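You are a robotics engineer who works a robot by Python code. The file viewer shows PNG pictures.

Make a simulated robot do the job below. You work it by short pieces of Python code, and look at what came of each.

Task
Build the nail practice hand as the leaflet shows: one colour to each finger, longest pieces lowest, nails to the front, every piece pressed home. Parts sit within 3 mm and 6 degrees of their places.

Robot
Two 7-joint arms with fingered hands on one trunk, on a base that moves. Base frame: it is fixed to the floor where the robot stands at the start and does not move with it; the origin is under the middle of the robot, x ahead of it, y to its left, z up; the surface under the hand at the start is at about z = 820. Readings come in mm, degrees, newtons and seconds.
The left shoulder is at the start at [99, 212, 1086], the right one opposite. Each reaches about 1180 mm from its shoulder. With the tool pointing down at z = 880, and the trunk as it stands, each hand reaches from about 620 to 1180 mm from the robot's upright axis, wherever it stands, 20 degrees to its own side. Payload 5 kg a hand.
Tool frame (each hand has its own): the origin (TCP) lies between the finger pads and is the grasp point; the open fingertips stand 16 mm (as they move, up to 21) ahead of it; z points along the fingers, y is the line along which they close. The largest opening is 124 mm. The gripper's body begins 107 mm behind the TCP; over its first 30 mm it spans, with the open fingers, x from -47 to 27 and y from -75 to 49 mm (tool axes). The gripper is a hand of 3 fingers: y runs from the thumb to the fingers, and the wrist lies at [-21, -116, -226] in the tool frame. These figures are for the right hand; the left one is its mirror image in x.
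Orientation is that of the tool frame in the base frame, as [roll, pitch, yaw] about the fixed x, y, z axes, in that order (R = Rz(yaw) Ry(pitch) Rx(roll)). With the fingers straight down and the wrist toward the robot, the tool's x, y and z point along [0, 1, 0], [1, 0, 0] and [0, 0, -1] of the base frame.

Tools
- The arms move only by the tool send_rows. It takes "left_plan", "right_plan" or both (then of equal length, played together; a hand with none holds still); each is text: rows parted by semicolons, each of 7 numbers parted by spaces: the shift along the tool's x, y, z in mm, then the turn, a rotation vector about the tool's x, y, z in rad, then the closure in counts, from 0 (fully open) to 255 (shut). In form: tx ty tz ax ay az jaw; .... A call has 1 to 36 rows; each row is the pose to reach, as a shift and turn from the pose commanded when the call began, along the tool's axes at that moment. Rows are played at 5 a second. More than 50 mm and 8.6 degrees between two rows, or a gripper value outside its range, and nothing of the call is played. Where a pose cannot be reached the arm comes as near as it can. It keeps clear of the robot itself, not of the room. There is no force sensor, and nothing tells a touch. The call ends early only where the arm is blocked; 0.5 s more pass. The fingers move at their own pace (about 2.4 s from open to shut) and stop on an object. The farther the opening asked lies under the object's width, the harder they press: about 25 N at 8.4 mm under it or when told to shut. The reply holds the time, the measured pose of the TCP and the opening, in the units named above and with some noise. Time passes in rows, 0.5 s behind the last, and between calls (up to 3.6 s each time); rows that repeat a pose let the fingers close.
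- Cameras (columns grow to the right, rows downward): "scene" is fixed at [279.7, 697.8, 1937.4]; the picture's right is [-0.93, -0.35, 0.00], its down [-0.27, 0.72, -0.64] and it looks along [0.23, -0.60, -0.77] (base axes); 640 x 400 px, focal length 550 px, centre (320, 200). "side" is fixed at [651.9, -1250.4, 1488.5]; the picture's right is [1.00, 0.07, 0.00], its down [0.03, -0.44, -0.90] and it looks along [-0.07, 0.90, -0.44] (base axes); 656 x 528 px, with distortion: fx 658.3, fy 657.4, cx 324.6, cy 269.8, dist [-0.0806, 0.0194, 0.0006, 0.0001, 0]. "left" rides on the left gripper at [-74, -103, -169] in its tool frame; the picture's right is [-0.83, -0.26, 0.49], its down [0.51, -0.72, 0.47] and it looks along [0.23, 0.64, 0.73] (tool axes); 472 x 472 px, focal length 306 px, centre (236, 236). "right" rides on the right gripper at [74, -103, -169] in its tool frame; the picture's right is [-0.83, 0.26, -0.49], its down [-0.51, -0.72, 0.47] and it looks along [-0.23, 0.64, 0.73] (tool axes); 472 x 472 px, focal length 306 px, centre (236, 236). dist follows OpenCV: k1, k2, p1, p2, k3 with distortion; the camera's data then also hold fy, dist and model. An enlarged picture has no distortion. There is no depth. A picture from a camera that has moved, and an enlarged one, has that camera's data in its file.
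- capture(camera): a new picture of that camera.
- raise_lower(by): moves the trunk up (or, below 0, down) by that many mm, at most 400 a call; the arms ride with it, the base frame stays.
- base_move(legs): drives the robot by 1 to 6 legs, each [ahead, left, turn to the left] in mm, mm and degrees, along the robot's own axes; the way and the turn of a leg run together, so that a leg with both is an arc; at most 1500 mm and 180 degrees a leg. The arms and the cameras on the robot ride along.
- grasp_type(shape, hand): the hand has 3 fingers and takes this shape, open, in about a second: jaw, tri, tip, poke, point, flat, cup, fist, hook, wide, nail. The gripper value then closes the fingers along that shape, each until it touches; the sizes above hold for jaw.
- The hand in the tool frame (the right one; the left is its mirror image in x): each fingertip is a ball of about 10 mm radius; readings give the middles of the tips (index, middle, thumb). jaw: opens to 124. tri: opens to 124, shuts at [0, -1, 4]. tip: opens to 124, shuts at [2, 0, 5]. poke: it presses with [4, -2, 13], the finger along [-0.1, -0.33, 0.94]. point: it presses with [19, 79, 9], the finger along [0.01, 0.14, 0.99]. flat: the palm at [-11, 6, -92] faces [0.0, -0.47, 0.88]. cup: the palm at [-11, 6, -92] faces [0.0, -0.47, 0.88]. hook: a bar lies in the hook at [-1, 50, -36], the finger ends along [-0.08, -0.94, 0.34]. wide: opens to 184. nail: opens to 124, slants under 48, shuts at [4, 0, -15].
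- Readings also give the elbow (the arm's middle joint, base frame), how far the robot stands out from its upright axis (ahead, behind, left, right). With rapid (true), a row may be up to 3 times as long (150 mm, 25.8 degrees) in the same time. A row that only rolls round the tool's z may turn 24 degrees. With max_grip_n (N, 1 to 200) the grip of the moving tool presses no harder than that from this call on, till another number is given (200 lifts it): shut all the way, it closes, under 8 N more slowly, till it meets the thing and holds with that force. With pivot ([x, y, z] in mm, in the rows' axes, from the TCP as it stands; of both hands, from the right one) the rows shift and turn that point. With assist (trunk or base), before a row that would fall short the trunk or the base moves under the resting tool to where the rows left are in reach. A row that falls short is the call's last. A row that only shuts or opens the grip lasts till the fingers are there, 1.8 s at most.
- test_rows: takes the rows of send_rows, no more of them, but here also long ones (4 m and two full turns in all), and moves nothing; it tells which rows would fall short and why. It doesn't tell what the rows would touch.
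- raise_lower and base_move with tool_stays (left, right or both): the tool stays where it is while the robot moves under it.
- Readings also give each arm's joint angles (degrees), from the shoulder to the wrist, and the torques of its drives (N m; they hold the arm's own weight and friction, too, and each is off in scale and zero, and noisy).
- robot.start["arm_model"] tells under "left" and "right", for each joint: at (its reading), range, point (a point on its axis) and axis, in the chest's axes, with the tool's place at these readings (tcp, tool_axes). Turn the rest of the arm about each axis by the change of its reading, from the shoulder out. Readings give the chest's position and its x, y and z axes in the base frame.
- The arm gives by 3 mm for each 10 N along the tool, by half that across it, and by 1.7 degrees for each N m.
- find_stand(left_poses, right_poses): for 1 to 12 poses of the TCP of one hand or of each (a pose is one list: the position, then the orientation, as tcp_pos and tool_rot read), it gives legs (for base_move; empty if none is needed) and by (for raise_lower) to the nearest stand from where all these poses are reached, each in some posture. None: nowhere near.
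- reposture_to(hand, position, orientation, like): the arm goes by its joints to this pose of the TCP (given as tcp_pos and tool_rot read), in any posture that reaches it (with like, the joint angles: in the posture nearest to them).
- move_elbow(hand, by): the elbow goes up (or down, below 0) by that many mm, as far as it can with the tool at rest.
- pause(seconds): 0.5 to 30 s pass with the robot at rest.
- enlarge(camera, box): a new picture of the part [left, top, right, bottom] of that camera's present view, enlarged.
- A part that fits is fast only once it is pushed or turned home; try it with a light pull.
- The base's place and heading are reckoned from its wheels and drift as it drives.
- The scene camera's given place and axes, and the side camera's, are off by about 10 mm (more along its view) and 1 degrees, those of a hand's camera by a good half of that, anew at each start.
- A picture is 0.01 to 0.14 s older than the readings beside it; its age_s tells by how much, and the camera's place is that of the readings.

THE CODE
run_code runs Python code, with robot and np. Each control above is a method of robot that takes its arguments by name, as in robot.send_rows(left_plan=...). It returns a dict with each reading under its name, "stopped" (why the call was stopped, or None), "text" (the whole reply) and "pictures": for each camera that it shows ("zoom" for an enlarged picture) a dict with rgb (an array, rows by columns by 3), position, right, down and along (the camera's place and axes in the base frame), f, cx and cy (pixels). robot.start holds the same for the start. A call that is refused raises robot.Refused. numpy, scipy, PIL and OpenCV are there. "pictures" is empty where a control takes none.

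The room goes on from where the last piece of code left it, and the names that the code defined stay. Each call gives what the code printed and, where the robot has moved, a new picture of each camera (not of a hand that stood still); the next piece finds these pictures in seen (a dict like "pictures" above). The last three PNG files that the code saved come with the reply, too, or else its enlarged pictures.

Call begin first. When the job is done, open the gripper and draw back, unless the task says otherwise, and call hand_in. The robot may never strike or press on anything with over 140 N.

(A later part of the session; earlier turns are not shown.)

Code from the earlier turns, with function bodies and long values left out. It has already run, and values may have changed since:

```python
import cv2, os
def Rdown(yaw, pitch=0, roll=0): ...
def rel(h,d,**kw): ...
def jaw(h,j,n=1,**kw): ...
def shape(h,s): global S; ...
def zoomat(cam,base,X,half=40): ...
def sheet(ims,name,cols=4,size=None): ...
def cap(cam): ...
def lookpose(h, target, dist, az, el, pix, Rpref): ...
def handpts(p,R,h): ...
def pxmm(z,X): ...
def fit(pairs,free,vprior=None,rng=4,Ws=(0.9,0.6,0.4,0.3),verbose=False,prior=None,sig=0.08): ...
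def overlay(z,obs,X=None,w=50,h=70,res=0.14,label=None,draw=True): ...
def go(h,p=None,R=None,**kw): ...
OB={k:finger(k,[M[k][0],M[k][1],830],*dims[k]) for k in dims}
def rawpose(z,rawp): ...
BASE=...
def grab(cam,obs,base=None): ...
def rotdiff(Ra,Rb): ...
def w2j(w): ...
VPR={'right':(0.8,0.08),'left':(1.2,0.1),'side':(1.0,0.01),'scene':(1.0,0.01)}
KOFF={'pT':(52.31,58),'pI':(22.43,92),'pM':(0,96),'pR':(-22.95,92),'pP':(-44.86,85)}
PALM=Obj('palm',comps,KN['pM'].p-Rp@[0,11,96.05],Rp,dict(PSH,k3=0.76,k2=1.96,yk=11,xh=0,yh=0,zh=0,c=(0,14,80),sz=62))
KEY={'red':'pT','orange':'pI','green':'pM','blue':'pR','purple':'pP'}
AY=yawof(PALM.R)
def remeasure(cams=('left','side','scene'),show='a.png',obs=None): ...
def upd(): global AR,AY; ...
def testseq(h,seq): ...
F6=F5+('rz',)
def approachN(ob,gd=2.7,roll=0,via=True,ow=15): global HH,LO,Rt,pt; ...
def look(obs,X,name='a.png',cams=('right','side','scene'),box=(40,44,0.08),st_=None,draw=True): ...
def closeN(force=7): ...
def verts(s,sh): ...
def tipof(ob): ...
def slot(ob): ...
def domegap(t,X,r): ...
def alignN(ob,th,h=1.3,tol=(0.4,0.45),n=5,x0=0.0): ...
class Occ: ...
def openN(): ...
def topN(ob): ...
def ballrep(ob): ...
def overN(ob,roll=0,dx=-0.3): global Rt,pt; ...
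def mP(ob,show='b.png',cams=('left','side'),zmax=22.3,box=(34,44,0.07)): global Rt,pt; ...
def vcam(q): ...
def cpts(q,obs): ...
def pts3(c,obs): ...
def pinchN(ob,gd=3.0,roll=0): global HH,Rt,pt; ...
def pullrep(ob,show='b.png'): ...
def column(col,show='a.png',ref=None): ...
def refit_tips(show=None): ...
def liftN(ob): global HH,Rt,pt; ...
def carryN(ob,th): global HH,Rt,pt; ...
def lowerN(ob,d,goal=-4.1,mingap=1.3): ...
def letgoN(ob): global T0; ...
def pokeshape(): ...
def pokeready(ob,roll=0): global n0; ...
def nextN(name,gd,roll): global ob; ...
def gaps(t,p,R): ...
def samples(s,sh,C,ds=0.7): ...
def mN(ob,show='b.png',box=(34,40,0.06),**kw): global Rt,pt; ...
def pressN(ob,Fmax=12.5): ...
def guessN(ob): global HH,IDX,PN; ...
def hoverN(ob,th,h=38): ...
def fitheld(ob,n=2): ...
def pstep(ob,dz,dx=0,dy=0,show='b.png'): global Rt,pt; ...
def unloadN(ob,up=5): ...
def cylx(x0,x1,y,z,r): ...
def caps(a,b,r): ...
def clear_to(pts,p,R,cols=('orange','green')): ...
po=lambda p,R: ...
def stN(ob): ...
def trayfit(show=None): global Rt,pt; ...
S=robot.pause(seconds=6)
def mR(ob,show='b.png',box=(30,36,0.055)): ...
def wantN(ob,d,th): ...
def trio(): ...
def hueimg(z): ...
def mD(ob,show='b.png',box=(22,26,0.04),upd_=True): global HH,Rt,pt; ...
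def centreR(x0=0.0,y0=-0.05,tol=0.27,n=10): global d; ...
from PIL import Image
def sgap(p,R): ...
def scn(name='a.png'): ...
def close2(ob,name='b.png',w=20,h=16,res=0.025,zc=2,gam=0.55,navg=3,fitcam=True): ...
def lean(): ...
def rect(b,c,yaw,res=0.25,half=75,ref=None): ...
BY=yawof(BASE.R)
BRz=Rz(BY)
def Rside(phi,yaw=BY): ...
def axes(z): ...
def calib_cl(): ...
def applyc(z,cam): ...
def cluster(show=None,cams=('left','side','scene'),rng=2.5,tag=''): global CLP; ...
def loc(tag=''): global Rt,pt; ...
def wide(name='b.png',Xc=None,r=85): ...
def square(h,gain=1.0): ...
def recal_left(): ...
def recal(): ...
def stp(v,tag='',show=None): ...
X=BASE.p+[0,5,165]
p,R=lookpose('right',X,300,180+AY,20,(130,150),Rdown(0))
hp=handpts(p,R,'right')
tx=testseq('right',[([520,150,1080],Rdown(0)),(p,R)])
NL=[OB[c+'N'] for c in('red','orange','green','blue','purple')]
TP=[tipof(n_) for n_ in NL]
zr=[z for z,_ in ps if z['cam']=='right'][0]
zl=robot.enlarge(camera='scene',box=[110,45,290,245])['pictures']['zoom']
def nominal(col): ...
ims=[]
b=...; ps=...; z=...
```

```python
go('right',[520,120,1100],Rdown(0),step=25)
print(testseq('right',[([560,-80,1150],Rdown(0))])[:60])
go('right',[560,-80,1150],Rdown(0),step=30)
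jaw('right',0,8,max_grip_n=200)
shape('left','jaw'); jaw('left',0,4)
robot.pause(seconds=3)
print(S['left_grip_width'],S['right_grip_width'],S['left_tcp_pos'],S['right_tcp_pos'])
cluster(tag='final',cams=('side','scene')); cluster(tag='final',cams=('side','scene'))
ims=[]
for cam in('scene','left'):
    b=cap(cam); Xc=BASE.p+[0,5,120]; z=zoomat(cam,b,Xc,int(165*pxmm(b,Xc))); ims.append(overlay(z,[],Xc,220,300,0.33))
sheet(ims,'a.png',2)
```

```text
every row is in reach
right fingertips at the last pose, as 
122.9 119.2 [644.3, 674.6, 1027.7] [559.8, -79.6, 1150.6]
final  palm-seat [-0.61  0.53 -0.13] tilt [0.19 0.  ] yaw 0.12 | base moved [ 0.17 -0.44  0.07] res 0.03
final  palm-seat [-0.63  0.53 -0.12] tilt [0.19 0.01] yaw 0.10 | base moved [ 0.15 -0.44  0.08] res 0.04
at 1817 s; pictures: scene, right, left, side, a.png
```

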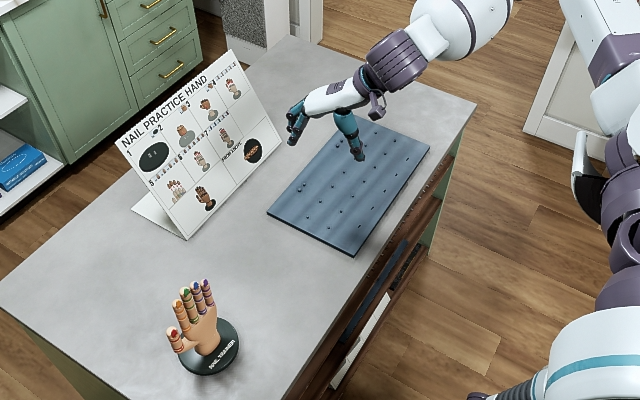

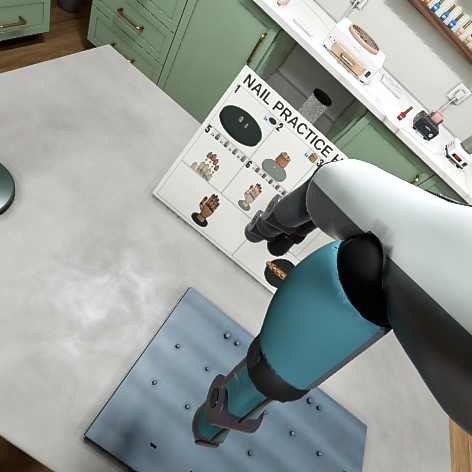

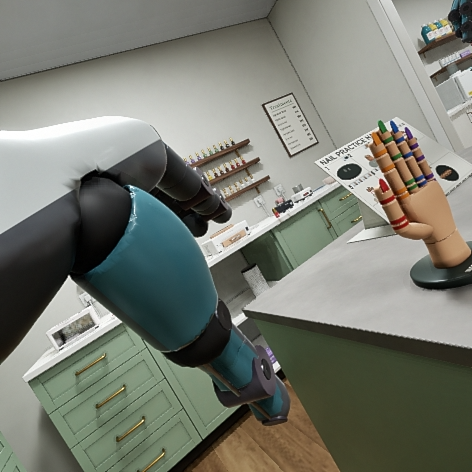

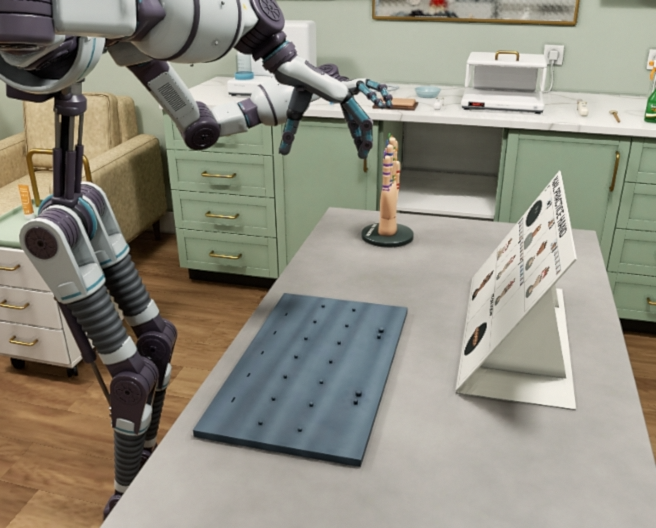

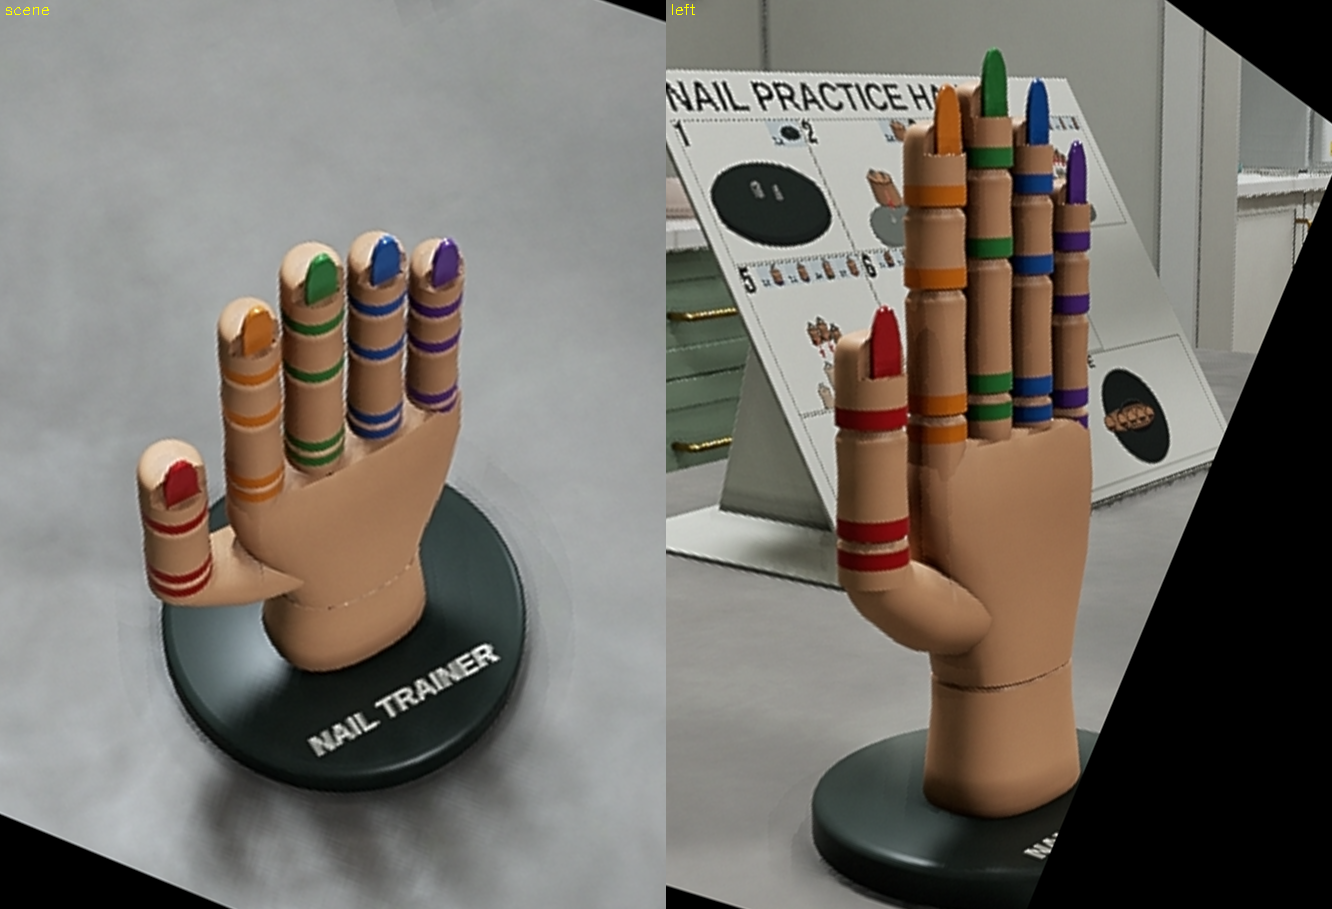

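Request:
hand_in()

```text
Handed in.
```

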